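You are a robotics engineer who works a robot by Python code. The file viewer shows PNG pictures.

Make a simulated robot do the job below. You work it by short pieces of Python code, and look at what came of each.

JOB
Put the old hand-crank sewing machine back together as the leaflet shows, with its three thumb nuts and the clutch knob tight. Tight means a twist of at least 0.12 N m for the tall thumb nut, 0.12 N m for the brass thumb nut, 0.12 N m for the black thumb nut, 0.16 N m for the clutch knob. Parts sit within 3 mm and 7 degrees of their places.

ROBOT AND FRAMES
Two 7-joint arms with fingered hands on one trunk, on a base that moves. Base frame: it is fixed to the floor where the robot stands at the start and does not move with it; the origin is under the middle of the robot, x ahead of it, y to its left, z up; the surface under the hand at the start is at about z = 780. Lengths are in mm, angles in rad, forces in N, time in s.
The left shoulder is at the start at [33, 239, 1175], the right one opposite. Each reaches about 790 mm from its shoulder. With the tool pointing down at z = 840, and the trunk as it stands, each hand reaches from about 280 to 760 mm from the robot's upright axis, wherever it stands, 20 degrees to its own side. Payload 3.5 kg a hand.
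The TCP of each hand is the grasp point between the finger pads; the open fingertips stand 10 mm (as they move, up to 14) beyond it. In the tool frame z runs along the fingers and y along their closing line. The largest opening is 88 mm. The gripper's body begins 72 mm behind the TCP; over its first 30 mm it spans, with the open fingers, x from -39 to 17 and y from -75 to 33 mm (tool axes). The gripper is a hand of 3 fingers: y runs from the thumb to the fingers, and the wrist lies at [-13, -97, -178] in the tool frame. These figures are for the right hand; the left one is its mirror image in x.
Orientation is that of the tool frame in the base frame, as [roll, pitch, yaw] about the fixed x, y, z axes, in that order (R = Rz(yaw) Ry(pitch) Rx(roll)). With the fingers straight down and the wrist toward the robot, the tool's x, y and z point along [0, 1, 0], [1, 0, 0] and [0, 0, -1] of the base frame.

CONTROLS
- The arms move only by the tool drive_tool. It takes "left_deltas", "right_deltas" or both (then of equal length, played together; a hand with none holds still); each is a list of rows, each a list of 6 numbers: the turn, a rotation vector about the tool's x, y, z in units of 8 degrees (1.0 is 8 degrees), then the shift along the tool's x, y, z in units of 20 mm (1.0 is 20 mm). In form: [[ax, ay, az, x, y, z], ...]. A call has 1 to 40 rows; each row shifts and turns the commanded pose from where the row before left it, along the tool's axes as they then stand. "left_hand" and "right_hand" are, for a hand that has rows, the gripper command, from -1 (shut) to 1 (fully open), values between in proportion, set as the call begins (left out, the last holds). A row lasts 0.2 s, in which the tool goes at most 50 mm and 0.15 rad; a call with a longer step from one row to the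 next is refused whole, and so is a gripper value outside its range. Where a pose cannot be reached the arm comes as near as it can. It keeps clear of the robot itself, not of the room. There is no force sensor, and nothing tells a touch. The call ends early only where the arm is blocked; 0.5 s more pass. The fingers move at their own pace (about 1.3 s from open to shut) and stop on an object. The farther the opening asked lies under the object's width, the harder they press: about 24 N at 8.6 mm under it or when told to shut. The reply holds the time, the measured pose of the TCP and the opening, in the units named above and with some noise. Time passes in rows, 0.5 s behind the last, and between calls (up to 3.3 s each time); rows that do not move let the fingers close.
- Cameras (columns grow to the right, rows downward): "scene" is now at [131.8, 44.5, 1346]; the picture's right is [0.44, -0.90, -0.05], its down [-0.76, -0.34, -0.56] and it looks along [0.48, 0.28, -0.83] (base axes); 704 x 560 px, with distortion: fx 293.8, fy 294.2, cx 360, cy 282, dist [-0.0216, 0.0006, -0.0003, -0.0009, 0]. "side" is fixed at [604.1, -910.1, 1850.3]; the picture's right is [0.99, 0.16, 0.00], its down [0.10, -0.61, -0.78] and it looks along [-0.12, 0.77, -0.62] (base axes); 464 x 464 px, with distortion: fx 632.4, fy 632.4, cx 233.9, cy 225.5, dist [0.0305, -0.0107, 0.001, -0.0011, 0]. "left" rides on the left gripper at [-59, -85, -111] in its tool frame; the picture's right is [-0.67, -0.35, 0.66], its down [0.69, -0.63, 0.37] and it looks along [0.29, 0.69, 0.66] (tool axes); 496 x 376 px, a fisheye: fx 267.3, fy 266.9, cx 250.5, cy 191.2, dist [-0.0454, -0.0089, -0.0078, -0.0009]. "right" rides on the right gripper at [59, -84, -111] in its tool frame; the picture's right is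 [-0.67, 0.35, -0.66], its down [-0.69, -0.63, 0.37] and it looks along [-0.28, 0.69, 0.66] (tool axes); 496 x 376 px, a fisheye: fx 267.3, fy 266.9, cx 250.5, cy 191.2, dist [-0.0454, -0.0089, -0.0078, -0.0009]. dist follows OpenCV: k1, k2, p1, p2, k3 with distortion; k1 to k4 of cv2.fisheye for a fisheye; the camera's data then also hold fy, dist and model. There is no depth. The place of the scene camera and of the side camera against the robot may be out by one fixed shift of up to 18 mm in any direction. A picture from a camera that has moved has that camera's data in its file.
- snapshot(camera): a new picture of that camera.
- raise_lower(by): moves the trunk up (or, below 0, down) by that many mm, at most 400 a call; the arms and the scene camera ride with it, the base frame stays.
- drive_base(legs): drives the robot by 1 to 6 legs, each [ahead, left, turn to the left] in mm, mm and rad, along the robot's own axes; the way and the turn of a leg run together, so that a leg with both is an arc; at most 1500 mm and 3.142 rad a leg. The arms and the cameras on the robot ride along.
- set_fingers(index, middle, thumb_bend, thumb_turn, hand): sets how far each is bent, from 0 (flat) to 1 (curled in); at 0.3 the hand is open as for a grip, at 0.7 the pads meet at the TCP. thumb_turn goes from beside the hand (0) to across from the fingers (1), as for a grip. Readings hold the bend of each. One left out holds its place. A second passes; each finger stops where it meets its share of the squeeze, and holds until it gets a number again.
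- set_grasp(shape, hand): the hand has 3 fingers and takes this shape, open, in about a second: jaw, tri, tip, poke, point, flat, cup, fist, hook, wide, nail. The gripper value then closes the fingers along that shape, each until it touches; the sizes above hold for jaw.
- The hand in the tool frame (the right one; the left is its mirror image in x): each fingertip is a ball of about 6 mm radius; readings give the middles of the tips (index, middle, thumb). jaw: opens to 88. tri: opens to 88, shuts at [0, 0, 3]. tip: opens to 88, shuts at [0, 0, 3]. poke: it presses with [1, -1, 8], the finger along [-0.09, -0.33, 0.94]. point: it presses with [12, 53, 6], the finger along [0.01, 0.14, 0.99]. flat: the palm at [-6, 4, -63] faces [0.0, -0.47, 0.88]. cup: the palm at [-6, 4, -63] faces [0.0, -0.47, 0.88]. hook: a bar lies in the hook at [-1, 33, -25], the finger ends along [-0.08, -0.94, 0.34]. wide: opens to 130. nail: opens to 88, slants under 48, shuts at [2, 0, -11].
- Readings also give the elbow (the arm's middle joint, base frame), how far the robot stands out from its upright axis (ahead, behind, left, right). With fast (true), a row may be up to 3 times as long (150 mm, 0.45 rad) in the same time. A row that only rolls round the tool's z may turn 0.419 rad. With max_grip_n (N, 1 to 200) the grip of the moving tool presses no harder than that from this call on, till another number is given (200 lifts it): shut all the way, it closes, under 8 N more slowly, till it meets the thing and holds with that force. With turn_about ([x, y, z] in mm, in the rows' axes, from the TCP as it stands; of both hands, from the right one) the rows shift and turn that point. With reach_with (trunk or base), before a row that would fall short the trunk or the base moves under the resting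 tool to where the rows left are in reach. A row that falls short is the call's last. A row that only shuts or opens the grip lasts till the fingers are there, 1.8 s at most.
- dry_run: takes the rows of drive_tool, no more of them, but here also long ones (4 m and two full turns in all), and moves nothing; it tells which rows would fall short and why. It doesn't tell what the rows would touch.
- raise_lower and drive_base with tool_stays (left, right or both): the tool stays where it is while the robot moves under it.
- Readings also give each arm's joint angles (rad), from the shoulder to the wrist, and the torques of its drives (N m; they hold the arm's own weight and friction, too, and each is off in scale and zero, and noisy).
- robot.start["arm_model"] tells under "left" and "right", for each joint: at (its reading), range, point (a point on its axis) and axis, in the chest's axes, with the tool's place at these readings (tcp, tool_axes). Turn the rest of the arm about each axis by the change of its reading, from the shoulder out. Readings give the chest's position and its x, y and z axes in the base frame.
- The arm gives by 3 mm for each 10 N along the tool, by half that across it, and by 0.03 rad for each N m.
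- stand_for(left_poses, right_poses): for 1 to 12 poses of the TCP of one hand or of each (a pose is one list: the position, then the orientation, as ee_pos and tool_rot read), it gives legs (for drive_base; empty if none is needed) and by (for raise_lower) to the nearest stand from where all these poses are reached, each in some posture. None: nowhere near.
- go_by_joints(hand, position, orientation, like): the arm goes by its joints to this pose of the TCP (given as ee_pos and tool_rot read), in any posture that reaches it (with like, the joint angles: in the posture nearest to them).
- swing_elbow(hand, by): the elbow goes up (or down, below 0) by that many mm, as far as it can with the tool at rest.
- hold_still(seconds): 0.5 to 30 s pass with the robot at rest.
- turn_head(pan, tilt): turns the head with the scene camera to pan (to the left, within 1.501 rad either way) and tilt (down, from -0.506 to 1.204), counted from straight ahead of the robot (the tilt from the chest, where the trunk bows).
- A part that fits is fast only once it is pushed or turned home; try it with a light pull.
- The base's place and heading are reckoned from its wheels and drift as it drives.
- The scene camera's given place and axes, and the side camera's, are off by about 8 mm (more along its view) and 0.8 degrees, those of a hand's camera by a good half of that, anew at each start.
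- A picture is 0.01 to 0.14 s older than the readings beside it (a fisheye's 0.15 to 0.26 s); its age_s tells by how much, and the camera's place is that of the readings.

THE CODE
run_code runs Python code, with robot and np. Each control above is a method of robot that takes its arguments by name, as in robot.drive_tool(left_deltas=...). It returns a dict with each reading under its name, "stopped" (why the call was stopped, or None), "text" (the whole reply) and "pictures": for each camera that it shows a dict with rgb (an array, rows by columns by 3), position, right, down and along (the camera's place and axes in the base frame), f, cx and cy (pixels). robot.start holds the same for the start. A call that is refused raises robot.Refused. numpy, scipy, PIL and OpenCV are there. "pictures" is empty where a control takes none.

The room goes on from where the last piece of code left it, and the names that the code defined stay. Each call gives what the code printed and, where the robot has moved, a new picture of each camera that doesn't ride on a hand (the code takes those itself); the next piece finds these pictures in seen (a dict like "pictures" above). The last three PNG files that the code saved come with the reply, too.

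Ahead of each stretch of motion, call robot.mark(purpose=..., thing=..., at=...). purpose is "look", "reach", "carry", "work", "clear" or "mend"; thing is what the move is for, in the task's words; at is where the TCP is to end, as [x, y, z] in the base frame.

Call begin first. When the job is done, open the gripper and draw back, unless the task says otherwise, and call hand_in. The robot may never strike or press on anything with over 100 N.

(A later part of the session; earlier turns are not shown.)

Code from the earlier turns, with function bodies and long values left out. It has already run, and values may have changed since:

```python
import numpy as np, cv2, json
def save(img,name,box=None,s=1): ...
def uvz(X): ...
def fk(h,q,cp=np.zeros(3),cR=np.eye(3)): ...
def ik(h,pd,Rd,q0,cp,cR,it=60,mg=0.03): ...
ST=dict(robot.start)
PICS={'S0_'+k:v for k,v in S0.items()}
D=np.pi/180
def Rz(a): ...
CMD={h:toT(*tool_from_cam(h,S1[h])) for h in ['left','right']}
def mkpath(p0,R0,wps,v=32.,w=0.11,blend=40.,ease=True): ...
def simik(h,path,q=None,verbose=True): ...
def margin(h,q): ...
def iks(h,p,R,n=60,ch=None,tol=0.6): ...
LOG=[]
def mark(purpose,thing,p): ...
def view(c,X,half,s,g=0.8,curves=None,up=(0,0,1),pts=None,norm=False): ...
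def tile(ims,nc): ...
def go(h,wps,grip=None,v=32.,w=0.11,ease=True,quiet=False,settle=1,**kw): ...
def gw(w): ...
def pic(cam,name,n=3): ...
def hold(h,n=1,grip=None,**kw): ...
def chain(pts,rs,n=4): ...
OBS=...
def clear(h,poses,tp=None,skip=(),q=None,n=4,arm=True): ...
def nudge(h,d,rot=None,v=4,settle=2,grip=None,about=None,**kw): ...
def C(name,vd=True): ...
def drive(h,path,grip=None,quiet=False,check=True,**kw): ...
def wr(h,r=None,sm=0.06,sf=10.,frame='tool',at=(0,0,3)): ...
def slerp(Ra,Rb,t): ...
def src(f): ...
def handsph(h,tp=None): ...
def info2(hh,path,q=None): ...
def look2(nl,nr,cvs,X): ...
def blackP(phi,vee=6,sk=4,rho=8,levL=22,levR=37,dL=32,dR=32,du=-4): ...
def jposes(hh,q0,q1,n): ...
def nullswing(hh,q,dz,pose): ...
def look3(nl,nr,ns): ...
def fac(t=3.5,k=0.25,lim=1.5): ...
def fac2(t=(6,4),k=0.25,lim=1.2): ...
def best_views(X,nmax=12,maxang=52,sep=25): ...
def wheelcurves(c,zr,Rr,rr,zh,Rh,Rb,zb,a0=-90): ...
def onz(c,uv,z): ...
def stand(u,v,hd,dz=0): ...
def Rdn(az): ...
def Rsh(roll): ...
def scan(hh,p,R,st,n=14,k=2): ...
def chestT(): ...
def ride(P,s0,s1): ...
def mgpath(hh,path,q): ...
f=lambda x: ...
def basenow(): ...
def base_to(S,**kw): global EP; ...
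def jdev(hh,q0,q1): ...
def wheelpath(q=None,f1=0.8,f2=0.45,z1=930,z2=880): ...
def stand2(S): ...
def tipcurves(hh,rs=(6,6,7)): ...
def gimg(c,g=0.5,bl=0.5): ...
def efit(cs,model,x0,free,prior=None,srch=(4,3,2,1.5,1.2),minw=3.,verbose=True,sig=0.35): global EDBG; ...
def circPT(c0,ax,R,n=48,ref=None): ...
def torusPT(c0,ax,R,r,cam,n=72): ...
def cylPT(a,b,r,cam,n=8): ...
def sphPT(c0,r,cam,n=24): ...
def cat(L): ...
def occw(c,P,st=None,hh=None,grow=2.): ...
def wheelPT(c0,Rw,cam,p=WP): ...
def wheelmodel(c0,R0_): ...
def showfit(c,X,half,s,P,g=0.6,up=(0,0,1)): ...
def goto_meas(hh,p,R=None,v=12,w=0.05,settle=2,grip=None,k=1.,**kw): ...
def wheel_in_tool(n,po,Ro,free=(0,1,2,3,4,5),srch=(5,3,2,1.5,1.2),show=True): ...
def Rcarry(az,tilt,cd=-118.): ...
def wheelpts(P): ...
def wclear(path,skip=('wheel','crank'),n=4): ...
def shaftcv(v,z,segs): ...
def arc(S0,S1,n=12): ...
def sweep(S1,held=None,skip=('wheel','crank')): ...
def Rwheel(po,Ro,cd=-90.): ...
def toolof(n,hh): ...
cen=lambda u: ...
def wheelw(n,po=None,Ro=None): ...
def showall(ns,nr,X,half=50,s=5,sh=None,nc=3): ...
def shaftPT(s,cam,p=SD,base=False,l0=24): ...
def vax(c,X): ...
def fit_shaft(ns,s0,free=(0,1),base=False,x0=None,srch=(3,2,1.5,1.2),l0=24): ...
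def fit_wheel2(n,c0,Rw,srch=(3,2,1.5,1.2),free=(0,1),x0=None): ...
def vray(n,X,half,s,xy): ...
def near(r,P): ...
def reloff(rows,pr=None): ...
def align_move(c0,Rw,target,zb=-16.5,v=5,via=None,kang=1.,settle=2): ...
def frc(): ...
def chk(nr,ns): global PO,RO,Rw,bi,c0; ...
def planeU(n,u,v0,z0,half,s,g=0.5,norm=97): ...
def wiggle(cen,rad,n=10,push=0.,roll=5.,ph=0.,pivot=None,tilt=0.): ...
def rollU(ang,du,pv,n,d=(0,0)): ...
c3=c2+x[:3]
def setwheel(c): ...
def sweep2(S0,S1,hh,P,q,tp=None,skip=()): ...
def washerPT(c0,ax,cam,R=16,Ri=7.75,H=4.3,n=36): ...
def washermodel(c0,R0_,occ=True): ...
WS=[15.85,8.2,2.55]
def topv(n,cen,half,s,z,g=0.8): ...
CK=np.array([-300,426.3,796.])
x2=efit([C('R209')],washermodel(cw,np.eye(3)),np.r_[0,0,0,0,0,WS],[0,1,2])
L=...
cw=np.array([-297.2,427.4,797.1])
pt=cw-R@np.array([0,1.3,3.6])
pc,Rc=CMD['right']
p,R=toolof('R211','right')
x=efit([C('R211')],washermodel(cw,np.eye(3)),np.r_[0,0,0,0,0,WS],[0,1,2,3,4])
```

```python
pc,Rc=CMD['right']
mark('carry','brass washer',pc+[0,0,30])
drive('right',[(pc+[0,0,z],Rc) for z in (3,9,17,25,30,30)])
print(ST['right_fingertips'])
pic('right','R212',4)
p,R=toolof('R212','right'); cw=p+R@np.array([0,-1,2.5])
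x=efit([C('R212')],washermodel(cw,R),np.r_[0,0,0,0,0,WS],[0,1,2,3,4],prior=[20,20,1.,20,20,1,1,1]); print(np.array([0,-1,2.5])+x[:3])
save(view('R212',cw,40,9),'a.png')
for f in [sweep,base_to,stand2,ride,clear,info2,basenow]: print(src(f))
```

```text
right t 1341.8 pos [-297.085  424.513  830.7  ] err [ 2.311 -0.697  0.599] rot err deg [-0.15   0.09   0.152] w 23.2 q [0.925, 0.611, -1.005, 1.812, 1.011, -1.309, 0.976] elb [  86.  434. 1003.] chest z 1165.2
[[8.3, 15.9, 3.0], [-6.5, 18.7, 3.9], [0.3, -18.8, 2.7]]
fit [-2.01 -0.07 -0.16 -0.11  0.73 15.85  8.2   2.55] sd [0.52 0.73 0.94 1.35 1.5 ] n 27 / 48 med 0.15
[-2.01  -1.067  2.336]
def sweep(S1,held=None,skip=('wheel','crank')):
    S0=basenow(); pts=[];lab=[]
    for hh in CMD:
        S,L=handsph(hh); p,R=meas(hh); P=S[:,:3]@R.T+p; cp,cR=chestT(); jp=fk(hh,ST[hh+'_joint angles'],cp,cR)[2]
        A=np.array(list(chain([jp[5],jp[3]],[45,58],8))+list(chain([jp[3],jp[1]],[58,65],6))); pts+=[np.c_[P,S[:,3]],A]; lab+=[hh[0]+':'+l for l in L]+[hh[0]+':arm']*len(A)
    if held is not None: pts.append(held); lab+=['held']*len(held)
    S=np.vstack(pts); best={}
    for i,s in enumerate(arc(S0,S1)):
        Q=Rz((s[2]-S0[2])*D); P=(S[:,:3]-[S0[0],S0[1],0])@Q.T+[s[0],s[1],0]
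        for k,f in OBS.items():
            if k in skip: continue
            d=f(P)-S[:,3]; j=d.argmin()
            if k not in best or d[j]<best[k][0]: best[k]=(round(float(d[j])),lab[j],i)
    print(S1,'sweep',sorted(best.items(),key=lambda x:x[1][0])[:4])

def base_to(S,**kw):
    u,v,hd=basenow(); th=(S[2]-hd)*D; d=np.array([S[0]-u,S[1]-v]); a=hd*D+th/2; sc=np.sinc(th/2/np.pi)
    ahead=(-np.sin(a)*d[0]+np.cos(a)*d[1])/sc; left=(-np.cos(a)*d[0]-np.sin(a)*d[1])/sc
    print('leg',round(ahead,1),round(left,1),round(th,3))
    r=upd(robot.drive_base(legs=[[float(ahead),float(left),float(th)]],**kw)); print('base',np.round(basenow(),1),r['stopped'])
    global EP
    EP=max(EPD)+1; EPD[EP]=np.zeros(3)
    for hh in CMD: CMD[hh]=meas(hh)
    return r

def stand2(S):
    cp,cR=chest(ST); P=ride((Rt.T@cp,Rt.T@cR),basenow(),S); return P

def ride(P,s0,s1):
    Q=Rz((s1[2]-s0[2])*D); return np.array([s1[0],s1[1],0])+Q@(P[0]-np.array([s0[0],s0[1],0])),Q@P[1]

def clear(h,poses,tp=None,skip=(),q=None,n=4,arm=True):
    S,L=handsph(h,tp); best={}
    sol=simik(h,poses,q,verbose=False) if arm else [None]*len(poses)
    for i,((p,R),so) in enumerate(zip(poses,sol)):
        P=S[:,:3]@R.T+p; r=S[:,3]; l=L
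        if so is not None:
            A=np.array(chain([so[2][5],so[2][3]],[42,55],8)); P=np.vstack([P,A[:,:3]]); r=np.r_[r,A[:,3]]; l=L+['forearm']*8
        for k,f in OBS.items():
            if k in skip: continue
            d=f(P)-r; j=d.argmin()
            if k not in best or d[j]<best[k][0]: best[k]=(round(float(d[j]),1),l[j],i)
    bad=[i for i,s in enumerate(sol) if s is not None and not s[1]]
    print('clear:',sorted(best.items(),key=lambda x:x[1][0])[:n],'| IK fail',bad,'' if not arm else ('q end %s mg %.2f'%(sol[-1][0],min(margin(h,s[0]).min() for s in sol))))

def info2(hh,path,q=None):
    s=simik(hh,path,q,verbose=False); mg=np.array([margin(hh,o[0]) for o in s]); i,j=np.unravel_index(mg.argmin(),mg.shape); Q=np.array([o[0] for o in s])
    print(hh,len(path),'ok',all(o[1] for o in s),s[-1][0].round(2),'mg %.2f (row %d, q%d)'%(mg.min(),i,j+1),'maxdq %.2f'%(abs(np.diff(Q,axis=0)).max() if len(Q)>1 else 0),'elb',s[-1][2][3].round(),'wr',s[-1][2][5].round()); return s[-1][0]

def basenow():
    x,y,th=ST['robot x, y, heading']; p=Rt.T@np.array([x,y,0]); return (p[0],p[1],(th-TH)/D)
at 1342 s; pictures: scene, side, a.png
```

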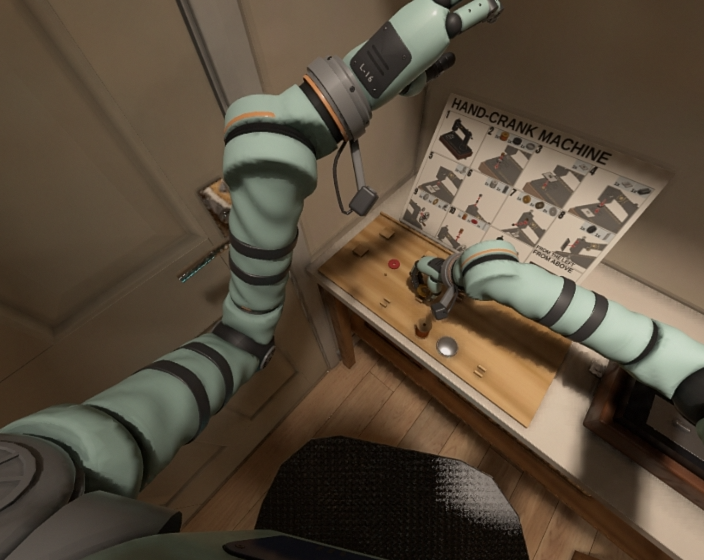

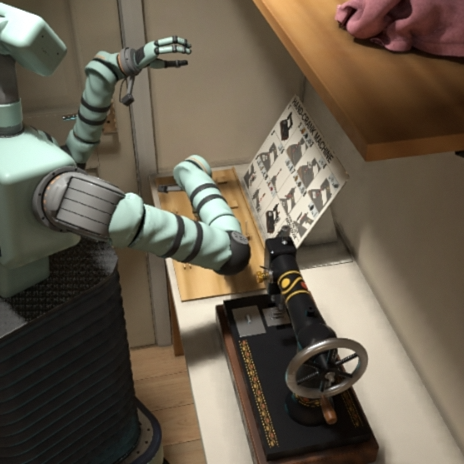

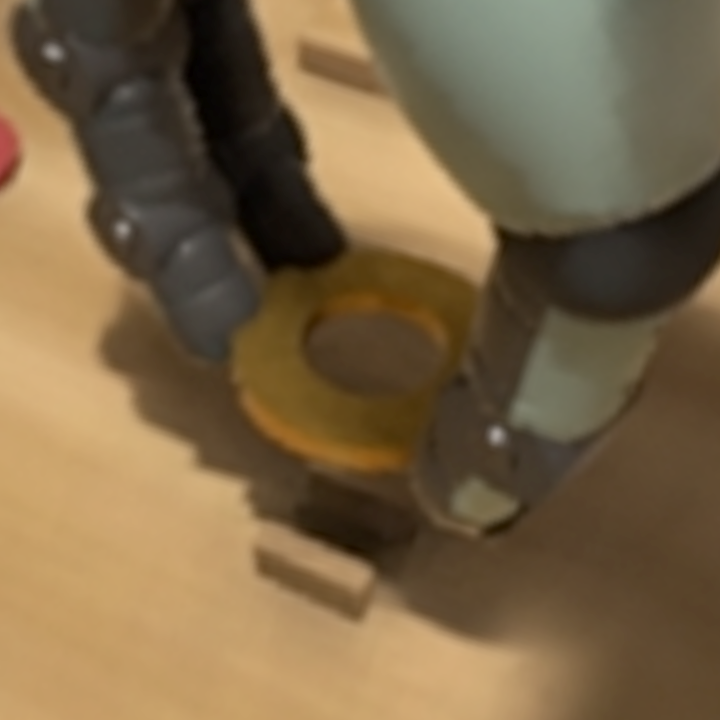

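```python
idx=[i for i,l in enumerate(LOG) if l[0]=='right'][-62:]
for i in idx:
    hh,(pp,RR),r=LOG[i]
    print(i,r['clock'],pp.round(),'z',RR[:,2].round(2),'y',RR[:,1].round(2),np.round(r['right_joint angles'],2),uvz(r['right_elbow']).round(),uvz(r['chest position']).round())
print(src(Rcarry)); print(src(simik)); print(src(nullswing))
```

```text
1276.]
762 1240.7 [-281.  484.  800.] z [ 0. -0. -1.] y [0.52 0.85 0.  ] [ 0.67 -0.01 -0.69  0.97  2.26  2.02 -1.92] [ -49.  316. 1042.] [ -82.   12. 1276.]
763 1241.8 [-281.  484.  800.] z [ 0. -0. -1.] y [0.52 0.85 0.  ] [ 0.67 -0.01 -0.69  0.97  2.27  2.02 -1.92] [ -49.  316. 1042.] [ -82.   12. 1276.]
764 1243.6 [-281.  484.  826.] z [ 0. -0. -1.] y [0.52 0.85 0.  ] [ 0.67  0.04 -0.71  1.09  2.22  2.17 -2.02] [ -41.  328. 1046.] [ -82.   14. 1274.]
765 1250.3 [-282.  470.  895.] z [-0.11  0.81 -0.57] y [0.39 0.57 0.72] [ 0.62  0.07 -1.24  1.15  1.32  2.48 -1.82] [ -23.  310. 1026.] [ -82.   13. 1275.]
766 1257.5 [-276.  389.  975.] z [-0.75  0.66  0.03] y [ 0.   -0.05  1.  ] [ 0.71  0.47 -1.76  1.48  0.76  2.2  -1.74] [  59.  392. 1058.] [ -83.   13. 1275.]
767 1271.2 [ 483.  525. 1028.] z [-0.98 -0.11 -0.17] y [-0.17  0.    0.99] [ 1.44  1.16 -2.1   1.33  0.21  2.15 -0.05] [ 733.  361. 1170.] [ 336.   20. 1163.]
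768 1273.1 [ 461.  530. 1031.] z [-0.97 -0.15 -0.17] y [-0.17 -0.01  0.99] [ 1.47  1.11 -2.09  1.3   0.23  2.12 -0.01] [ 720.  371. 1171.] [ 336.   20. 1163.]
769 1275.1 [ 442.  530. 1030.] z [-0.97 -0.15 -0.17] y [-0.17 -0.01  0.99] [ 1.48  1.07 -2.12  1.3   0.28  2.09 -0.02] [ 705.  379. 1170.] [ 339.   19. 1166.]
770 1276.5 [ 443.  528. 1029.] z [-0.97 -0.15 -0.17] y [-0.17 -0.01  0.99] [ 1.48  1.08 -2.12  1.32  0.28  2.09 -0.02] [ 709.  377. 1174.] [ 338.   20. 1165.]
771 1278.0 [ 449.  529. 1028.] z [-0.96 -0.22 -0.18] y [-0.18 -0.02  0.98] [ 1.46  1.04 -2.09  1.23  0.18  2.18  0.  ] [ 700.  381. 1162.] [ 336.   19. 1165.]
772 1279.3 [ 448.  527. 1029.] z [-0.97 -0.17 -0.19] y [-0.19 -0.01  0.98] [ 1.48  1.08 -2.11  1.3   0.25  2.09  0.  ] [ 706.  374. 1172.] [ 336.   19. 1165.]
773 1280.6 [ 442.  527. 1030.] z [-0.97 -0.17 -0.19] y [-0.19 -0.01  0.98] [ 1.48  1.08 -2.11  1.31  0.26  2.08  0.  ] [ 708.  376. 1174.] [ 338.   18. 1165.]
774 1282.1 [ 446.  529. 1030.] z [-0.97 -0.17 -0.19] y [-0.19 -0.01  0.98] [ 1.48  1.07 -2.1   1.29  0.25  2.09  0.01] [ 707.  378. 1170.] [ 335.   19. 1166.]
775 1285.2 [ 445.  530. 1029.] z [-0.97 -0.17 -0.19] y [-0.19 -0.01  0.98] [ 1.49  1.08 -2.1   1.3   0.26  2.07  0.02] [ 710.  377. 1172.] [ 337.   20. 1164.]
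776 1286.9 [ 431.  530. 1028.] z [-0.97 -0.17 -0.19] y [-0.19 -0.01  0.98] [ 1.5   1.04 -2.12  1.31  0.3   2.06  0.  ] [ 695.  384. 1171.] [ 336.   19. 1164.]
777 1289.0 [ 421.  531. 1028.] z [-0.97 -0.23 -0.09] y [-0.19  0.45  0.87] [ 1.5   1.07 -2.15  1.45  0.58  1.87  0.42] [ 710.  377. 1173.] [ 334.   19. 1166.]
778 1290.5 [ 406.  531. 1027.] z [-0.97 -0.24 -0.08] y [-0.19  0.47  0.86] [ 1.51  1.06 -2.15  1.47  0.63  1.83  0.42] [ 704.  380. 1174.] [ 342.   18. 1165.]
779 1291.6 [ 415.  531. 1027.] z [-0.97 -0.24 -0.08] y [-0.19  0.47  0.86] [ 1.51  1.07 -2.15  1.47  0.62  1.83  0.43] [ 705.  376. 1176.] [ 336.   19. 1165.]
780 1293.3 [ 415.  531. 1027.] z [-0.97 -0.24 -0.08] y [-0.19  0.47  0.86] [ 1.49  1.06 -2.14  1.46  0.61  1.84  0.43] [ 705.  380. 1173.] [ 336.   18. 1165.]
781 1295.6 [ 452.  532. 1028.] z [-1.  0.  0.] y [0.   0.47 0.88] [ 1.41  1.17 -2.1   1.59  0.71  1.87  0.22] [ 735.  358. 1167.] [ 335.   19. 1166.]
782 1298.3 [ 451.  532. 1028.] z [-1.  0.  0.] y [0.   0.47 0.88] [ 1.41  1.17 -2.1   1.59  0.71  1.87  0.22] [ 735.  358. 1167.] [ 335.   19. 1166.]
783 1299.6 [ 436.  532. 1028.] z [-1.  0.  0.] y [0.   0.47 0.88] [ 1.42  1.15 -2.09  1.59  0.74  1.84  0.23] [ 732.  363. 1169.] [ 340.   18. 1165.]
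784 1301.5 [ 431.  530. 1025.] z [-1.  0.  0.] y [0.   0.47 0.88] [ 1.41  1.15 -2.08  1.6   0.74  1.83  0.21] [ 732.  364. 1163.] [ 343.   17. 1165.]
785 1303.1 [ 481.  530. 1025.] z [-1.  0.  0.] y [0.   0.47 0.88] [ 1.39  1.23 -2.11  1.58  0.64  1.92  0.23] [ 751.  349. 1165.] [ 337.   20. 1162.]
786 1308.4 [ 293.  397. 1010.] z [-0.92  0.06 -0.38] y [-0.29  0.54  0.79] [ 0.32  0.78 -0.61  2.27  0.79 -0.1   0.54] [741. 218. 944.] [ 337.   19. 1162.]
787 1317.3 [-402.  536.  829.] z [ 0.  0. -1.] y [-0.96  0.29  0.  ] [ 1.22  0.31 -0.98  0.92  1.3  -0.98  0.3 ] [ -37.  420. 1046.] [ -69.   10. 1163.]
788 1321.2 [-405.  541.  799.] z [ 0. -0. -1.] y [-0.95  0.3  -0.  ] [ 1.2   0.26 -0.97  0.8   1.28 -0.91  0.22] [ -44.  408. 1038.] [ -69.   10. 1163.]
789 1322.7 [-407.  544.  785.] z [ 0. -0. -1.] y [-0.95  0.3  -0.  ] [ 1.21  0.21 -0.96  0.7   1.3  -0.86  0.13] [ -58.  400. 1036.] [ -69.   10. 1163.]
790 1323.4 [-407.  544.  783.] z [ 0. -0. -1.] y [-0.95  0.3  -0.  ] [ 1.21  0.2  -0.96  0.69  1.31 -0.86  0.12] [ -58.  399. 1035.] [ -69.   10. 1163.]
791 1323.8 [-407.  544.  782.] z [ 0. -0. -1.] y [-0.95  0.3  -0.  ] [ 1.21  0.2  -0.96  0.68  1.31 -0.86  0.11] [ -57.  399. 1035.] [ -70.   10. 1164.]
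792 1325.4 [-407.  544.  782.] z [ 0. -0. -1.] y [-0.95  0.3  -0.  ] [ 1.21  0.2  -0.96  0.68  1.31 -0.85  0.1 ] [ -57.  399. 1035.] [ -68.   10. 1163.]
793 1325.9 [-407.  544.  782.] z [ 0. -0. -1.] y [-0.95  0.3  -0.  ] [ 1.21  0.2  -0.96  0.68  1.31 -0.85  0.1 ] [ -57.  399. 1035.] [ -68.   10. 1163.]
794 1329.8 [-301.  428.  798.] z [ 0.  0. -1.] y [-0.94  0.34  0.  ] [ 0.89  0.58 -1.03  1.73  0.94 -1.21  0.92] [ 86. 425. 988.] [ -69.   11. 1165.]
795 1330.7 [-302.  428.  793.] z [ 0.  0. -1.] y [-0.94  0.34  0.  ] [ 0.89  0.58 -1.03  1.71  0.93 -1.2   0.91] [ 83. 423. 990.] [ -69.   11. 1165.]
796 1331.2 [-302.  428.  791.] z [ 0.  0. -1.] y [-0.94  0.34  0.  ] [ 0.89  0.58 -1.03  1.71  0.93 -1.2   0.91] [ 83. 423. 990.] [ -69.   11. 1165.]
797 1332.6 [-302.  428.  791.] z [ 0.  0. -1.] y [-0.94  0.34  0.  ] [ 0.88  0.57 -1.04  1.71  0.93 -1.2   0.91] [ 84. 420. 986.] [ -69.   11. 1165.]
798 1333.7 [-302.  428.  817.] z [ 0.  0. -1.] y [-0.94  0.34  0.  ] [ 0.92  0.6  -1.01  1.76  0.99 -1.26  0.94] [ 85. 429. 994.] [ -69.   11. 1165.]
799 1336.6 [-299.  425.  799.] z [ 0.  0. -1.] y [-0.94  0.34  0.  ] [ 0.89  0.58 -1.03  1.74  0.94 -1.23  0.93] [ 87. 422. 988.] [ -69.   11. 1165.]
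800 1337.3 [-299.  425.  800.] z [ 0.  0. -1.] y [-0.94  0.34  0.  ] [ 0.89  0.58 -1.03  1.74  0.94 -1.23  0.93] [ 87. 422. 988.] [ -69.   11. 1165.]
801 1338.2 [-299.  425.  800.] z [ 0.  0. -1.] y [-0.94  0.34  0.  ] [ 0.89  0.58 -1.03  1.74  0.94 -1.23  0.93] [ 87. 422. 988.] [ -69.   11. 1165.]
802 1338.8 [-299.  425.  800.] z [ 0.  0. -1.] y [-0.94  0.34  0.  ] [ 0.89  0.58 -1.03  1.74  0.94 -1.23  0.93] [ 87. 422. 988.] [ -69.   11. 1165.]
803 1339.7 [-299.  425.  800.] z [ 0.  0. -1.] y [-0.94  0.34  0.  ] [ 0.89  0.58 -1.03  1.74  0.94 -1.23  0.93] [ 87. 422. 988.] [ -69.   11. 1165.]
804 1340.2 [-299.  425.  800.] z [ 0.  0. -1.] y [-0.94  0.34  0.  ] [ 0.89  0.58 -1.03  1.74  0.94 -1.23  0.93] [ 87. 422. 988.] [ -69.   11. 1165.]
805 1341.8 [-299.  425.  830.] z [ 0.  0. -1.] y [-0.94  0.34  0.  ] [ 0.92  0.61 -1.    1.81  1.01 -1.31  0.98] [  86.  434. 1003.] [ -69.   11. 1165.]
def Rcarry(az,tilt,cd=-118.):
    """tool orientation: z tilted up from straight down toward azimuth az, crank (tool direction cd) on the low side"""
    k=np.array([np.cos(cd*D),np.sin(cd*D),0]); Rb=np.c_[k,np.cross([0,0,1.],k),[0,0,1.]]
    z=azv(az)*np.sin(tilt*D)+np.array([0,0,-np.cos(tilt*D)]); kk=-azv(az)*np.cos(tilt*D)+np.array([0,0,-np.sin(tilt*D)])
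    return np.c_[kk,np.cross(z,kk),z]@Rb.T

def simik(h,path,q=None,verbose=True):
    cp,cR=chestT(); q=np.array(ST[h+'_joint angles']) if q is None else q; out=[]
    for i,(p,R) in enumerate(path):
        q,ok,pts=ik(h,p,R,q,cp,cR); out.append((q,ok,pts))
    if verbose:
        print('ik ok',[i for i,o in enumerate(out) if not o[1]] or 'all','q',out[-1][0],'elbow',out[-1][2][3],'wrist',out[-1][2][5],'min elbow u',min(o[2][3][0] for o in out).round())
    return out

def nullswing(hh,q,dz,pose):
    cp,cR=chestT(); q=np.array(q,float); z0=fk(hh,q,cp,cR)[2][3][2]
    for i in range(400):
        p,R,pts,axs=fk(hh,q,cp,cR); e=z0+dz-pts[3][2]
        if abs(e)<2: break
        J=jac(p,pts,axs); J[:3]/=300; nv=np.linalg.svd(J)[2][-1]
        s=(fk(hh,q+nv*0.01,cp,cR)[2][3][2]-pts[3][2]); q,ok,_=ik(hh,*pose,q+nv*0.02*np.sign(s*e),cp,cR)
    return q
at 1342 s; pictures: none, as the robot has not moved
```

```python
setwheel(c3)
def handclr(p,R,tp,keys=('crank','wheel','bed','wood','table')):
    S,L=handsph('right',tp); P=S[:,:3]@R.T+p; out=[]
    for k in keys:
        d=OBS[k](P)-S[:,3]; j=d.argmin(); out.append((k,round(float(d[j])),L[j]))
    return out
tpw=[[7,18,3],[-7,18,3],[0,-19,3]]; tpk=[[7,25,3],[-7,25,3],[0,-26,3]]; tpo=[[7,31,3],[-7,31,3],[0,-32,3]]
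for ro in range(-180,180,20):
    print(ro,handclr(np.array([438,530,1026.]),Rsh(ro),tpw,('crank','wheel')),handclr(np.array([447,530,1026.]),Rsh(ro),tpo,('crank','wheel','wood','table','bed')))
```

```text
-180 [('crank', 40, 'index'), ('wheel', 4, 'index')] [('crank', 43, 'thumb'), ('wheel', 13, 'index'), ('wood', 138, 'camera'), ('table', 159, 'camera'), ('bed', 130, 'camera')]
-160 [('crank', 32, 'index'), ('wheel', 4, 'index')] [('crank', 34, 'index'), ('wheel', 13, 'index'), ('wood', 163, 'index'), ('table', 194, 'camera'), ('bed', 143, 'index')]
-140 [('crank', 20, 'index'), ('wheel', 4, 'index')] [('crank', 20, 'index'), ('wheel', 13, 'index'), ('wood', 151, 'index'), ('table', 201, 'index'), ('bed', 131, 'index')]
-120 [('crank', 7, 'index'), ('wheel', 4, 'index')] [('crank', 5, 'index'), ('wheel', 13, 'index'), ('wood', 143, 'index'), ('table', 193, 'index'), ('bed', 123, 'index')]
-100 [('crank', 0, 'index'), ('wheel', 4, 'index')] [('crank', -4, 'index'), ('wheel', 13, 'index'), ('wood', 140, 'index'), ('table', 190, 'index'), ('bed', 120, 'index')]
-80 [('crank', 0, 'middle'), ('wheel', 4, 'index')] [('crank', -4, 'middle'), ('wheel', 13, 'index'), ('wood', 139, 'middle'), ('table', 189, 'middle'), ('bed', 120, 'middle')]
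-60 [('crank', 4, 'middle'), ('wheel', 4, 'index')] [('crank', 2, 'middle'), ('wheel', 13, 'index'), ('wood', 141, 'middle'), ('table', 191, 'middle'), ('bed', 122, 'middle')]
-40 [('crank', 16, 'middle'), ('wheel', 4, 'index')] [('crank', 17, 'middle'), ('wheel', 13, 'index'), ('wood', 148, 'middle'), ('table', 198, 'middle'), ('bed', 129, 'middle')]
-20 [('crank', 29, 'middle'), ('wheel', 4, 'index')] [('crank', 31, 'middle'), ('wheel', 13, 'index'), ('wood', 160, 'middle'), ('table', 210, 'middle'), ('bed', 141, 'middle')]
0 [('crank', 34, 'palm'), ('wheel', 4, 'index')] [('crank', 41, 'palm'), ('wheel', 13, 'index'), ('wood', 166, 'flange'), ('table', 191, 'wrist'), ('bed', 154, 'palm')]
20 [('crank', 35, 'thumb'), ('wheel', 4, 'index')] [('crank', 37, 'thumb'), ('wheel', 13, 'index'), ('wood', 149, 'flange'), ('table', 160, 'wrist'), ('bed', 140, 'flange')]
40 [('crank', 26, 'thumb'), ('wheel', 4, 'index')] [('crank', 26, 'thumb'), ('wheel', 13, 'index'), ('wood', 137, 'flange'), ('table', 135, 'wrist'), ('bed', 128, 'flange')]
60 [('crank', 17, 'thumb'), ('wheel', 4, 'index')] [('crank', 16, 'thumb'), ('wheel', 13, 'index'), ('wood', 130, 'flange'), ('table', 118, 'wrist'), ('bed', 121, 'flange')]
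80 [('crank', 11, 'thumb'), ('wheel', 4, 'index')] [('crank', 8, 'thumb'), ('wheel', 13, 'index'), ('wood', 124, 'camera'), ('table', 111, 'wrist'), ('bed', 118, 'camera')]
100 [('crank', 10, 'thumb'), ('wheel', 4, 'index')] [('crank', 8, 'thumb'), ('wheel', 13, 'index'), ('wood', 108, 'camera'), ('table', 115, 'wrist'), ('bed', 105, 'camera')]
120 [('crank', 15, 'thumb'), ('wheel', 4, 'index')] [('crank', 14, 'thumb'), ('wheel', 13, 'index'), ('wood', 101, 'camera'), ('table', 111, 'camera'), ('bed', 100, 'camera')]
140 [('crank', 23, 'thumb'), ('wheel', 4, 'index')] [('crank', 24, 'thumb'), ('wheel', 13, 'index'), ('wood', 104, 'camera'), ('table', 115, 'camera'), ('bed', 102, 'camera')]
160 [('crank', 31, 'thumb'), ('wheel', 4, 'index')] [('crank', 34, 'thumb'), ('wheel', 13, 'index'), ('wood', 116, 'camera'), ('table', 131, 'camera'), ('bed', 112, 'camera')]
at 1342 s; pictures: none, as the robot has not moved
```

```python
PK=np.array([450,530,1026.])
def rollrange(q,r0,p=PK,step=6,mgl=0.08):
    out=[]
    for sg in(-1,1):
        qq=np.array(q); r=r0; cp,cR=chestT(); mx=0
        while abs(r+sg*step-r0)<300:
            q2,ok,pts=ik('right',p,Rsh(r+sg*step),qq,cp,cR)
            if not ok or margin('right',q2).min()<mgl or abs(q2-qq).max()>0.4: break
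            mx=max(mx,abs(q2-qq).max()); qq=q2; r+=sg*step
        out.append((r,qq.round(2),round(mx,2),pts[3].round()))
    return out
for S in [(335,0,10),(400,0,10),(400,0,0),(335,0,25),(460,0,15),(460,10,30),(400,10,30)]:
    CH=None; CH=stand2(S)
    sol=iks('right',PK,Rsh(40),n=25)
    print(S)
    for q,pts in sol[:4]:
        rr=rollrange(q,40); print('   ',q.round(2),'elb',pts[3].round(),'range',rr[0][0],rr[1][0],rr[0][2],rr[1][2])
CH=None
```

```text
(335, 0, 10)
    [ 0.62  1.22 -0.93  1.72  0.63  0.94  1.05] elb [ 797.  262. 1068.] range -44 334 0.27 0.12
    [ 0.95  1.31 -1.4   1.73 -1.67 -1.18 -1.67] elb [ 789.  294. 1120.] range -62 196 0.3 0.11
    [ 0.26  0.57 -0.01  1.7  -0.85  0.81  2.22] elb [705. 190. 913.] range 16 334 0.16 0.15
    [ 0.53  1.17 -0.79  1.72 -2.16 -0.87 -1.53] elb [ 796.  251. 1049.] range -68 178 0.27 0.09
(400, 0, 10)
    [ 0.76  1.12 -1.06  1.76  0.83  0.85  0.86] elb [ 833.  292. 1058.] range -50 334 0.17 0.1
    [ 0.89  1.16 -1.24  1.76 -1.71 -0.97 -1.87] elb [ 831.  307. 1082.] range -254 190 0.11 0.09
    [ 0.32  0.18  0.16  1.73  2.2  -0.98 -0.18] elb [661. 189. 876.] range -104 88 0.24 0.12
    [ 0.5   0.94 -0.64  1.74 -2.43 -0.61 -1.56] elb [821. 255. 993.] range -254 154 0.11 0.1
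(400, 0, 0)
    [ 0.65  0.67 -0.65  1.57 -0.05  0.59  1.66] elb [791. 228. 964.] range -50 334 0.27 0.16
    [ 1.01  0.92 -1.27  1.58  0.79  0.88  0.94] elb [ 821.  279. 1060.] range -68 334 0.17 0.14
    [ 0.48  0.16 -0.04  1.56  2.26 -0.95 -0.27] elb [673. 187. 892.] range -116 88 0.28 0.12
    [ 1.55  0.86 -2.08  1.58 -1.15 -1.47 -1.71] elb [ 774.  337. 1166.] range -62 184 0.3 0.18
(335, 0, 25)
    [-0.14  0.82  0.15  1.87 -0.29  0.72  1.85] elb [750. 204. 959.] range -32 334 0.1 0.13
    [-0.09  1.33 -0.31  1.87 -2.02 -0.97 -1.6 ] elb [ 796.  266. 1077.] range -38 178 0.31 0.08
    [-0.06  0.5   0.38  1.88 -0.96  0.89  2.3 ] elb [683. 187. 902.] range 16 334 0.16 0.14
    [ 0.46  1.62 -1.12  1.9  -1.51 -1.39 -1.7 ] elb [ 775.  327. 1159.] range -62 190 0.36 0.1
(460, 0, 15)
    [ 0.48  0.89 -0.63  1.81  0.62  0.5   1.03] elb [851. 285. 981.] range -86 334 0.19 0.11
    [ 0.99  1.16 -1.4   1.83 -1.44 -1.05 -2.09] elb [ 853.  356. 1096.] range -248 178 0.11 0.09
    [ 0.28  0.31 -0.03  1.8  -1.21  0.65  2.42] elb [740. 210. 881.] range 28 334 0.24 0.19
    [ 0.33 -0.06  0.29  1.8   1.96 -1.09 -0.09] elb [640. 189. 871.] range -74 112 0.2 0.14
(460, 10, 30)
    [-0.06  0.71 -0.02  2.02 -0.13  0.38  1.69] elb [822. 253. 930.] range -122 334 0.19 0.1
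    [-0.05  0.52  0.11  2.02 -0.76  0.46  2.19] elb [786. 230. 900.] range 4 334 0.14 0.13
    [ 0.02  1.09 -0.33  2.03 -1.97 -0.63 -2.08] elb [ 866.  313. 1011.] range -56 154 0.35 0.09
    [ 0.12  1.24 -0.52  2.03  1.01  0.81  0.56] elb [ 869.  340. 1049.] range -38 334 0.15 0.2
(400, 10, 30)
    [-0.19  1.13 -0.15  2.01  0.62  0.72  0.99] elb [ 835.  280. 1030.] range -116 334 0.31 0.1
    [-0.13  0.46  0.31  2.01 -0.93  0.69  2.3 ] elb [730. 201. 897.] range 22 334 0.16 0.15
    [-0.05  0.26  0.46  2.02  2.33 -0.9  -0.21] elb [675. 192. 873.] range 4 82 0.27 0.1
    [ 0.05  1.49 -0.61  2.02 -1.6  -1.13 -1.95] elb [ 831.  341. 1116.] range -92 184 0.35 0.08
at 1342 s; pictures: none, as the robot has not moved
```

```python
L=[]
for n in PICS:
    if n.startswith('S'):
        try:
            c=C(n); L.append((n,c['position'].round(),c['along'].round(2)))
        except Exception as e: pass
for l in L[-14:]: print(l)
print([l for l in L if l[2][0]>0.15])
save(tile([C(n)['rgb'] for n in ['S75','S76']],2),'a.png')
```

```text
('S65', array([ 285.,  146., 1352.]), array([-0.22,  0.5 , -0.84]))
('S66', array([ 284.,  146., 1352.]), array([-0.22,  0.5 , -0.84]))
('S67', array([ 282.,  146., 1352.]), array([-0.22,  0.5 , -0.84]))
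('S68', array([ 282.,  146., 1352.]), array([-0.22,  0.5 , -0.84]))
('S69', array([ 285.,  146., 1352.]), array([-0.22,  0.5 , -0.84]))
('S70', array([ 283.,  146., 1352.]), array([-0.22,  0.5 , -0.84]))
('S71', array([ 282.,  148., 1350.]), array([-0.22,  0.5 , -0.84]))
('S72', array([ 282.,  147., 1351.]), array([-0.22,  0.5 , -0.84]))
('S73', array([ 282.,  146., 1351.]), array([-0.22,  0.5 , -0.84]))
('S74', array([ 289.,  146., 1352.]), array([-0.22,  0.5 , -0.84]))
('S75', array([ 282.,  145., 1352.]), array([-0.22,  0.5 , -0.84]))
('S76', array([ 282.,  146., 1350.]), array([-0.22,  0.5 , -0.84]))
('S77', array([-166.,  108., 1351.]), array([-0.38,  0.38, -0.84]))
('S78', array([-167.,  108., 1351.]), array([-0.38,  0.38, -0.84]))
[('S0_right', array([  26.,  394., 1306.]), array([ 0.51,  0.54, -0.67])), ('S1_right', array([ -13.,  399., 1306.]), array([ 0.29,  0.69, -0.67]))]
at 1342 s; pictures: a.png
```

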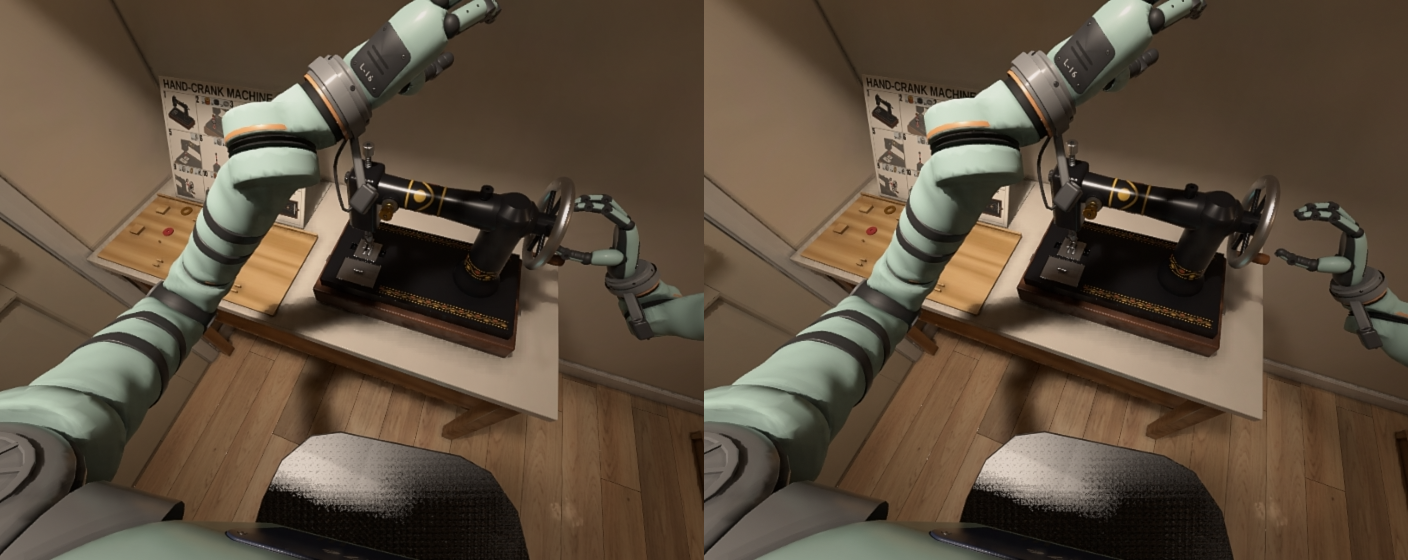

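```python
c=C('S76')
for z in (0,200,450,750): print(z,onz(c,(692,440),z),onz(c,(700,470),z))
save(tile([C(n)['rgb'] for n in ['S0_right','S1_right']],2),'a.png')
print([n for n in PICS if n.startswith('S0') or n.startswith('S1_') or n.startswith('D')])
save(C('D10')['rgb'],'b.png',s=2)
```

```text
0 [1473.  681.    0.] [1483.  574.    0.]
200 [1296.  601.  200.] [1305.  510.  200.]
450 [1076.  502.  450.] [1083.  431.  450.]
750 [811. 383. 750.] [816. 336. 750.]
['S0_scene', 'S0_side', 'S0_left', 'S0_right', 'S1_scene', 'S1_left', 'S1_right', 'D1', 'D2', 'D3', 'D4', 'D5', 'D6', 'D7', 'D8', 'D9', 'D10']
at 1342 s; pictures: a.png, b.png
```

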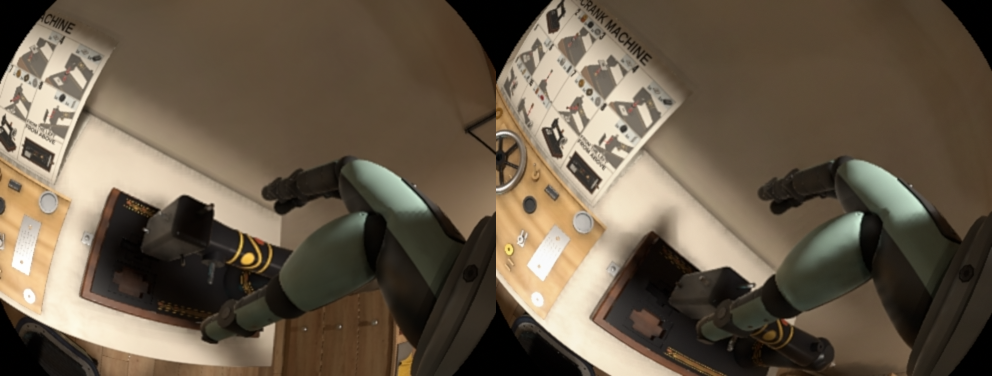

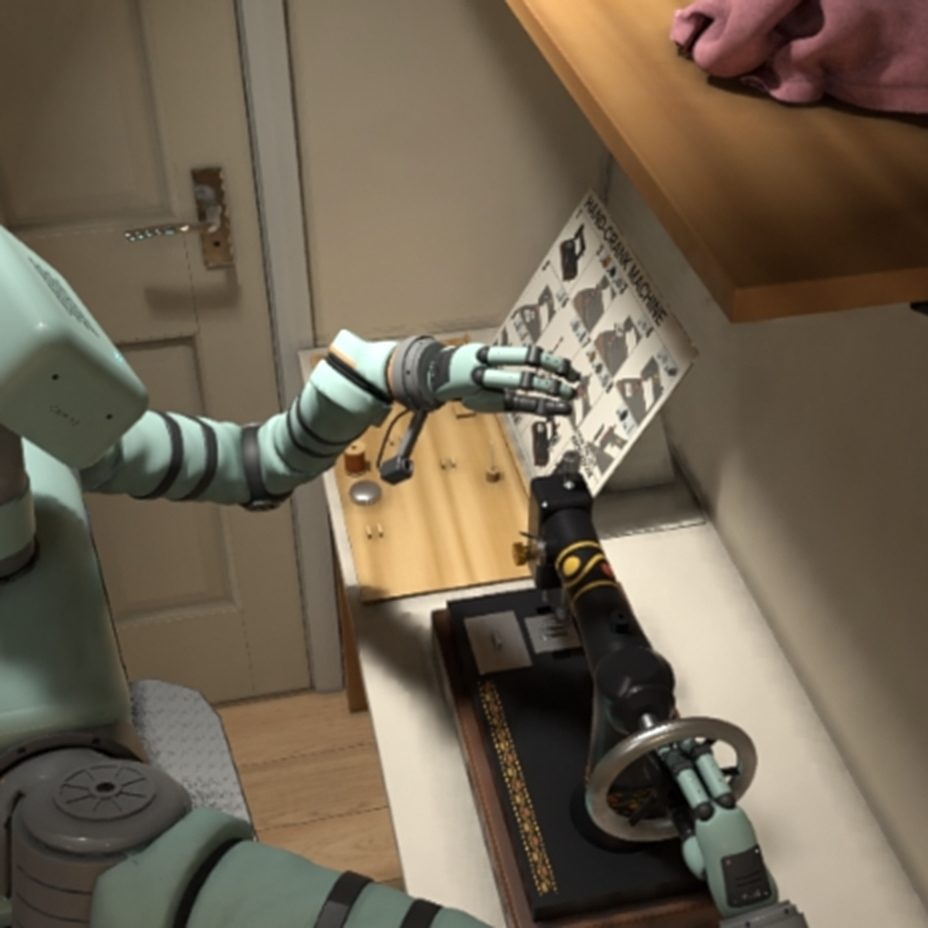

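```python
def jpath(hh,qa,qb,n=24):
    cp,cR=chestT(); return [(qa+(qb-qa)*s) for s in np.linspace(0,1,n+1)]
def jclear(hh,Q,tp=None,skip=(),n=4):
    cp,cR=chestT(); S,L=handsph(hh,tp); best={}
    for i,q in enumerate(Q):
        p,R,pts,axs=fk(hh,q,cp,cR)
        A=np.array(list(chain([pts[5],pts[3]],[42,55],8))+list(chain([pts[3],pts[1]],[55,62],6)))
        P=np.vstack([S[:,:3]@R.T+p,A[:,:3]]); r=np.r_[S[:,3],A[:,3]]; l=L+['fore']*8+['upper']*6
        for k,f in OBS.items():
            if k in skip: continue
            d=f(P)-r; j=d.argmin()
            if k not in best or d[j]<best[k][0]: best[k]=(round(float(d[j])),l[j],i)
    print('jclear',sorted(best.items(),key=lambda x:x[1][0])[:n])
q0=np.array(ST['right_joint angles']); SP=(360,0,8)
CH=None
for q1 in [np.array([0.32,0.78,-0.61,2.27,0.79,-0.1,0.54]),np.array([0.35,0.8,-0.65,2.25,0.79,0.3,0.9]),np.array([0.4,0.95,-0.8,2.25,0.7,0.5,1.0])]:
    CH=None; cp,cR=chestT(); p1,R1,pts,_=fk('right',q1,cp,cR); print('travel',p1.round(),R1[:,2].round(2),R1[:,1].round(2),'elb',pts[3].round(),'wr',pts[5].round())
    jclear('right',jpath('right',q0,q1))
    S0=basenow(); best=1e9
    for s in arc(S0,SP)[::3]+[SP] if isinstance(arc(S0,SP),list) else list(arc(S0,SP))[::3]+[SP]:
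        CH=None; CH=stand2(tuple(s)); print(np.round(s),end=' '); jclear('right',[q1],n=2)
    CH=None; CH=stand2(SP); cp,cR=chestT()
    q2,ok,pts=ik('right',np.array([490,530,1026.]),Rsh(20),np.array([0.7,1.15,-1.0,1.72,0.7,0.9,1.0]),cp,cR); print('pre',ok,q2.round(2),pts[3].round())
    jclear('right',jpath('right',q1,q2))
CH=None
```

```text
travel [-246.  348. 1014.] [-0.88 -0.28 -0.38] [-0.46  0.4   0.79] elb [236. 347. 944.] wr [-45. 371. 998.]
jclear [('head', (14, 'fore', 1)), ('plate', (14, 'fore', 1)), ('guide', (21, 'fore', 5)), ('spool', (26, 'thumb', 4))]
[-62.   5.  32.] jclear [('bed', (63, 'fore', 0)), ('wood', (72, 'fore', 0))]
[43. 20. 26.] jclear [('brassnut', (58, 'fore', 0)), ('tenstud', (60, 'fore', 0))]
[149.  24.  20.] jclear [('brassnut', (34, 'flange', 0)), ('tenstud', (36, 'flange', 0))]
[255.  17.  14.] jclear [('brassnut', (32, 'middle', 0)), ('tenstud', (33, 'middle', 0))]
[360.   0.   8.] jclear [('wheel', (53, 'palm', 0)), ('pillar', (70, 'middle', 0))]
[360   0   8] jclear [('wheel', (53, 'palm', 0)), ('pillar', (70, 'middle', 0))]
pre True [ 0.73  1.34 -1.06  1.83  0.88  0.74  1.28] [ 840.  250. 1105.]
jclear [('wheel', (-15, 'index', 12)), ('pillar', (-8, 'middle', 15)), ('shaft', (-4, 'index', 19)), ('hub', (-4, 'middle', 17))]
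travel [-228.  343. 1085.] [-0.85 -0.51  0.12] [-0.34  0.7   0.62] elb [235. 355. 949.] wr [-49. 373. 994.]
jclear [('head', (14, 'fore', 2)), ('plate', (14, 'fore', 1)), ('guide', (19, 'fore', 4)), ('brassnut', (29, 'fore', 9))]
[-62.   5.  32.] jclear [('bed', (63, 'fore', 0)), ('brassnut', (68, 'fore', 0))]
[43. 20. 26.] jclear [('brassnut', (55, 'fore', 0)), ('tenstud', (57, 'fore', 0))]
[149.  24.  20.] jclear [('brassnut', (32, 'flange', 0)), ('tenstud', (33, 'flange', 0))]
[255.  17.  14.] jclear [('wheel', (59, 'wrist', 0)), ('brassnut', (67, 'middle', 0))]
[360.   0.   8.] jclear [('wheel', (51, 'palm', 0)), ('pillar', (83, 'middle', 0))]
[360   0   8] jclear [('wheel', (51, 'palm', 0)), ('pillar', (83, 'middle', 0))]
pre True [ 0.73  1.34 -1.06  1.83  0.88  0.74  1.28] [ 840.  250. 1105.]
jclear [('wheel', (-13, 'middle', 10)), ('shaft', (-7, 'middle', 18)), ('hub', (-7, 'middle', 18)), ('pillar', (-1, 'middle', 15))]
travel [-207.  323. 1068.] [-0.78 -0.61  0.14] [-0.44  0.69  0.58] elb [255. 375. 983.] wr [-32. 371. 977.]
jclear [('guide', (9, 'fore', 6)), ('head', (11, 'fore', 3)), ('brassnut', (12, 'fore', 12)), ('plate', (12, 'fore', 2))]
[-62.   5.  32.] jclear [('brassnut', (43, 'fore', 0)), ('tenstud', (46, 'fore', 0))]
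[43. 20. 26.] jclear [('brassnut', (51, 'fore', 0)), ('tenstud', (54, 'fore', 0))]
[149.  24.  20.] jclear [('tenstud', (42, 'flange', 0)), ('brassnut', (43, 'flange', 0))]
[255.  17.  14.] jclear [('wheel', (65, 'wrist', 0)), ('brassnut', (67, 'middle', 0))]
[360.   0.   8.] jclear [('wheel', (62, 'palm', 0)), ('pillar', (92, 'middle', 0))]
[360   0   8] jclear [('wheel', (62, 'palm', 0)), ('pillar', (92, 'middle', 0))]
pre True [ 0.73  1.34 -1.06  1.83  0.88  0.74  1.28] [ 840.  250. 1105.]
jclear [('wheel', (-15, 'index', 13)), ('shaft', (0, 'middle', 19)), ('hub', (1, 'middle', 17)), ('pillar', (10, 'middle', 15))]
at 1342 s; pictures: none, as the robot has not moved
```

```python
def simq(hh,path,q): return [o[0] for o in simik(hh,path,q,verbose=False)]
S0=basenow(); SP=(360,0,8)
pc,Rc=CMD['right']
def trial(Pf,Rf,roF=20,via=None):
    global CH
    CH=None; P1=ride((np.array(Pf,float),Rf),SP,S0); print('== travel',P1[0].round(),P1[1][:,2].round(2),P1[1][:,1].round(2))
    wp=[(pc+[5,-25,60],slerp(Rc,P1[1],0.2)),P1]
    path=mkpath(pc,Rc,wp,v=28,w=0.09); q1=info2('right',path); jclear('right',simq('right',path,None))
    worst=[]
    for s in list(arc(S0,SP))[1::2]:
        CH=None; CH=stand2(tuple(s)); cp,cR=chestT(); p,R,pts,axs=fk('right',q1,cp,cR); S,L=handsph('right')
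        A=np.array(list(chain([pts[5],pts[3]],[42,55],8))); P=np.vstack([S[:,:3]@R.T+p,A[:,:3]]); r=np.r_[S[:,3],A[:,3]]
        worst.append(min((round(float((f(P)-r).min())),k) for k,f in OBS.items()))
    print('ride',min(worst))
    CH=None; CH=stand2(SP)
    path2=mkpath(np.array(Pf,float),Rf,([] if via is None else [(np.array(via,float),slerp(Rf,Rsh(roF),0.5))])+[(np.array([490,530,1026.]),Rsh(roF))],v=28,w=0.09); q2=info2('right',path2,q1); jclear('right',simq('right',path2,q1))
    rr=rollrange(ik('right',PK,Rsh(roF),q2,*chestT())[0],roF); print('range',rr[0][0],rr[1][0])
    CH=None; return path,q1,path2
for Pf,Rf in [((400,380,1030),Rz(-10*D)@Rsh(40)),((450,370,1030),Rz(-10*D)@Rsh(40)),((480,370,1040),Rz(-20*D)@Rsh(30)),((450,370,1030),Rz(-10*D)@Rsh(70)),((400,380,1030),Rz(-10*D)@Rsh(70))]:
    trial(Pf,Rf,30,via=(500,450,1030))
```

```text
== travel [-177.  369. 1030.] [-0.97 -0.23  0.  ] [-0.18  0.74  0.64]
right 20 ok True [-0.03  0.69 -0.43  2.31  0.55  0.21  0.87] mg 0.20 (row 19, q4) maxdq 0.10 elb [281. 254. 920.] wr [ 11. 347. 958.]
jclear [('guide', (9, 'fore', 4)), ('head', (10, 'fore', 2)), ('plate', (11, 'fore', 2)), ('brassnut', (14, 'fore', 5))]
ride (19, 'brassnut')
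right 10 ok True [ 0.48  1.15 -0.69  1.75  0.47  0.69  1.45] mg 0.21 (row 0, q4) maxdq 0.12 elb [ 830.  228. 1042.] wr [668. 452. 967.]
jclear [('wheel', (31, 'middle', 2)), ('shaft', (35, 'middle', 8)), ('crank', (37, 'thumb', 9)), ('hub', (47, 'middle', 9))]
range -48 324
== travel [-128.  380. 1030.] [-0.97 -0.23  0.  ] [-0.18  0.74  0.64]
right 20 ok True [-0.13  0.9  -0.37  2.33  0.6   0.41  0.85] mg 0.18 (row 19, q4) maxdq 0.12 elb [332. 262. 967.] wr [ 61. 357. 958.]
jclear [('guide', (8, 'fore', 4)), ('head', (10, 'fore', 2)), ('brassnut', (11, 'fore', 5)), ('plate', (11, 'fore', 2))]
ride (21, 'brassnut')
right 9 ok True [ 0.5   1.16 -0.71  1.75  0.5   0.7   1.43] mg 0.19 (row 0, q4) maxdq 0.12 elb [ 831.  229. 1045.] wr [668. 452. 967.]
jclear [('shaft', (35, 'middle', 7)), ('crank', (37, 'thumb', 8)), ('hub', (47, 'middle', 8)), ('wheel', (51, 'middle', 2))]
range -48 324
== travel [-100.  392. 1040.] [-1.   -0.06  0.  ] [-0.05  0.86  0.5 ]
right 21 ok True [-0.34  0.64 -0.14  2.48  0.45  0.07  1.18] mg 0.04 (row 20, q4) maxdq 0.09 elb [321. 172. 936.] wr [ 82. 325. 981.]
jclear [('head', (11, 'fore', 2)), ('guide', (13, 'fore', 4)), ('plate', (13, 'fore', 2)), ('brassnut', (18, 'fore', 5))]
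ride (18, 'brassnut')
right 8 ok True [ 0.44  1.11 -0.6   1.75  0.36  0.65  1.55] mg 0.06 (row 0, q4) maxdq 0.16 elb [ 826.  221. 1028.] wr [668. 453. 967.]
jclear [('shaft', (35, 'middle', 6)), ('crank', (37, 'thumb', 7)), ('hub', (47, 'middle', 7)), ('wheel', (55, 'middle', 7))]
range -48 324
== travel [-128.  380. 1030.] [-0.97 -0.23  0.  ] [-0.08  0.33  0.94]
right 20 ok True [ 0.08  1.04 -0.56  2.15  0.32  0.89  0.48] mg 0.28 (row 11, q4) maxdq 0.15 elb [320. 321. 993.] wr [ 50. 401. 935.]
jclear [('guide', (6, 'fore', 4)), ('brassnut', (6, 'fore', 5)), ('head', (9, 'fore', 2)), ('tenstud', (11, 'fore', 5))]
ride (23, 'tenstud')
right 10 ok True [ 0.56  1.21 -0.82  1.76  0.61  0.76  1.32] mg 0.37 (row 0, q4) maxdq 0.11 elb [ 833.  238. 1062.] wr [668. 452. 967.]
jclear [('shaft', (35, 'middle', 8)), ('crank', (37, 'thumb', 9)), ('hub', (47, 'middle', 9)), ('wheel', (54, 'middle', 2))]
range -102 324
== travel [-177.  369. 1030.] [-0.97 -0.23  0.  ] [-0.08  0.33  0.94]
right 20 ok True [ 0.18  0.88 -0.62  2.13  0.32  0.72  0.49] mg 0.30 (row 11, q4) maxdq 0.14 elb [280. 326. 957.] wr [  0. 390. 935.]
jclear [('guide', (6, 'fore', 4)), ('head', (9, 'fore', 2)), ('brassnut', (9, 'fore', 5)), ('plate', (11, 'fore', 2))]
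ride (36, 'brassnut')
right 11 ok True [ 0.55  1.21 -0.8   1.76  0.59  0.75  1.34] mg 0.39 (row 0, q4) maxdq 0.11 elb [ 833.  236. 1059.] wr [668. 452. 967.]
jclear [('wheel', (35, 'middle', 2)), ('shaft', (35, 'middle', 9)), ('crank', (37, 'thumb', 10)), ('hub', (47, 'middle', 10))]
range -102 324
at 1342 s; pictures: none, as the robot has not moved
```

```python
Pf=np.array((420,365,1030.)); Rf=Rz(-8*D)@Rsh(55)
P1=ride((Pf,Rf),SP,S0)
for w1,s1 in [((-20,-70,70),0.1),((-30,-100,80),0.15),((-40,-110,90),0.3),((-10,-110,80),0.1),((-40,-90,100),0.0)]:
    wp=[(pc+np.array(w1)*[0.3,0.3,0.5],slerp(Rc,P1[1],s1*0.3)),(pc+w1,slerp(Rc,P1[1],s1)),P1]
    path=mkpath(pc,Rc,wp,v=28,w=0.09); print(w1,s1); q1=info2('right',path); jclear('right',simq('right',path,None))
```

```text
(-20, -70, 70) 0.1
right 22 ok True [ 0.    0.87 -0.49  2.25  0.35  0.56  0.77] mg 0.18 (row 13, q4) maxdq 0.14 elb [306. 286. 954.] wr [ 30. 367. 943.]
jclear [('head', (16, 'fore', 6)), ('guide', (16, 'fore', 7)), ('plate', (16, 'fore', 1)), ('brassnut', (18, 'fore', 8))]
(-30, -100, 80) 0.15
right 22 ok True [-0.02  0.82 -0.45  2.24  0.24  0.53  0.88] mg 0.16 (row 13, q4) maxdq 0.15 elb [303. 276. 946.] wr [ 30. 367. 943.]
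jclear [('plate', (17, 'fore', 1)), ('head', (19, 'fore', 1)), ('guide', (32, 'fore', 8)), ('brassnut', (32, 'fore', 9))]
(-40, -110, 90) 0.3
right 20 ok True [-0.03  0.81 -0.44  2.24  0.2   0.52  0.92] mg 0.20 (row 12, q4) maxdq 0.15 elb [301. 272. 943.] wr [ 30. 367. 943.]
jclear [('plate', (16, 'fore', 1)), ('head', (17, 'fore', 1)), ('guide', (30, 'fore', 1)), ('blacknut', (34, 'fore', 0))]
(-10, -110, 80) 0.1
right 23 ok True [-0.02  0.82 -0.44  2.24  0.22  0.53  0.9 ] mg 0.11 (row 13, q4) maxdq 0.15 elb [302. 274. 944.] wr [ 30. 367. 943.]
jclear [('plate', (16, 'fore', 1)), ('head', (18, 'fore', 1)), ('guide', (22, 'fore', 8)), ('brassnut', (23, 'fore', 9))]
(-40, -90, 100) 0.0
right 25 ok True [-0.    0.86 -0.48  2.24  0.33  0.55  0.79] mg 0.12 (row 15, q4) maxdq 0.15 elb [305. 284. 953.] wr [ 30. 367. 943.]
jclear [('guide', (9, 'fore', 10)), ('head', (10, 'fore', 9)), ('plate', (11, 'fore', 9)), ('brassnut', (14, 'fore', 11))]
at 1342 s; pictures: none, as the robot has not moved
```

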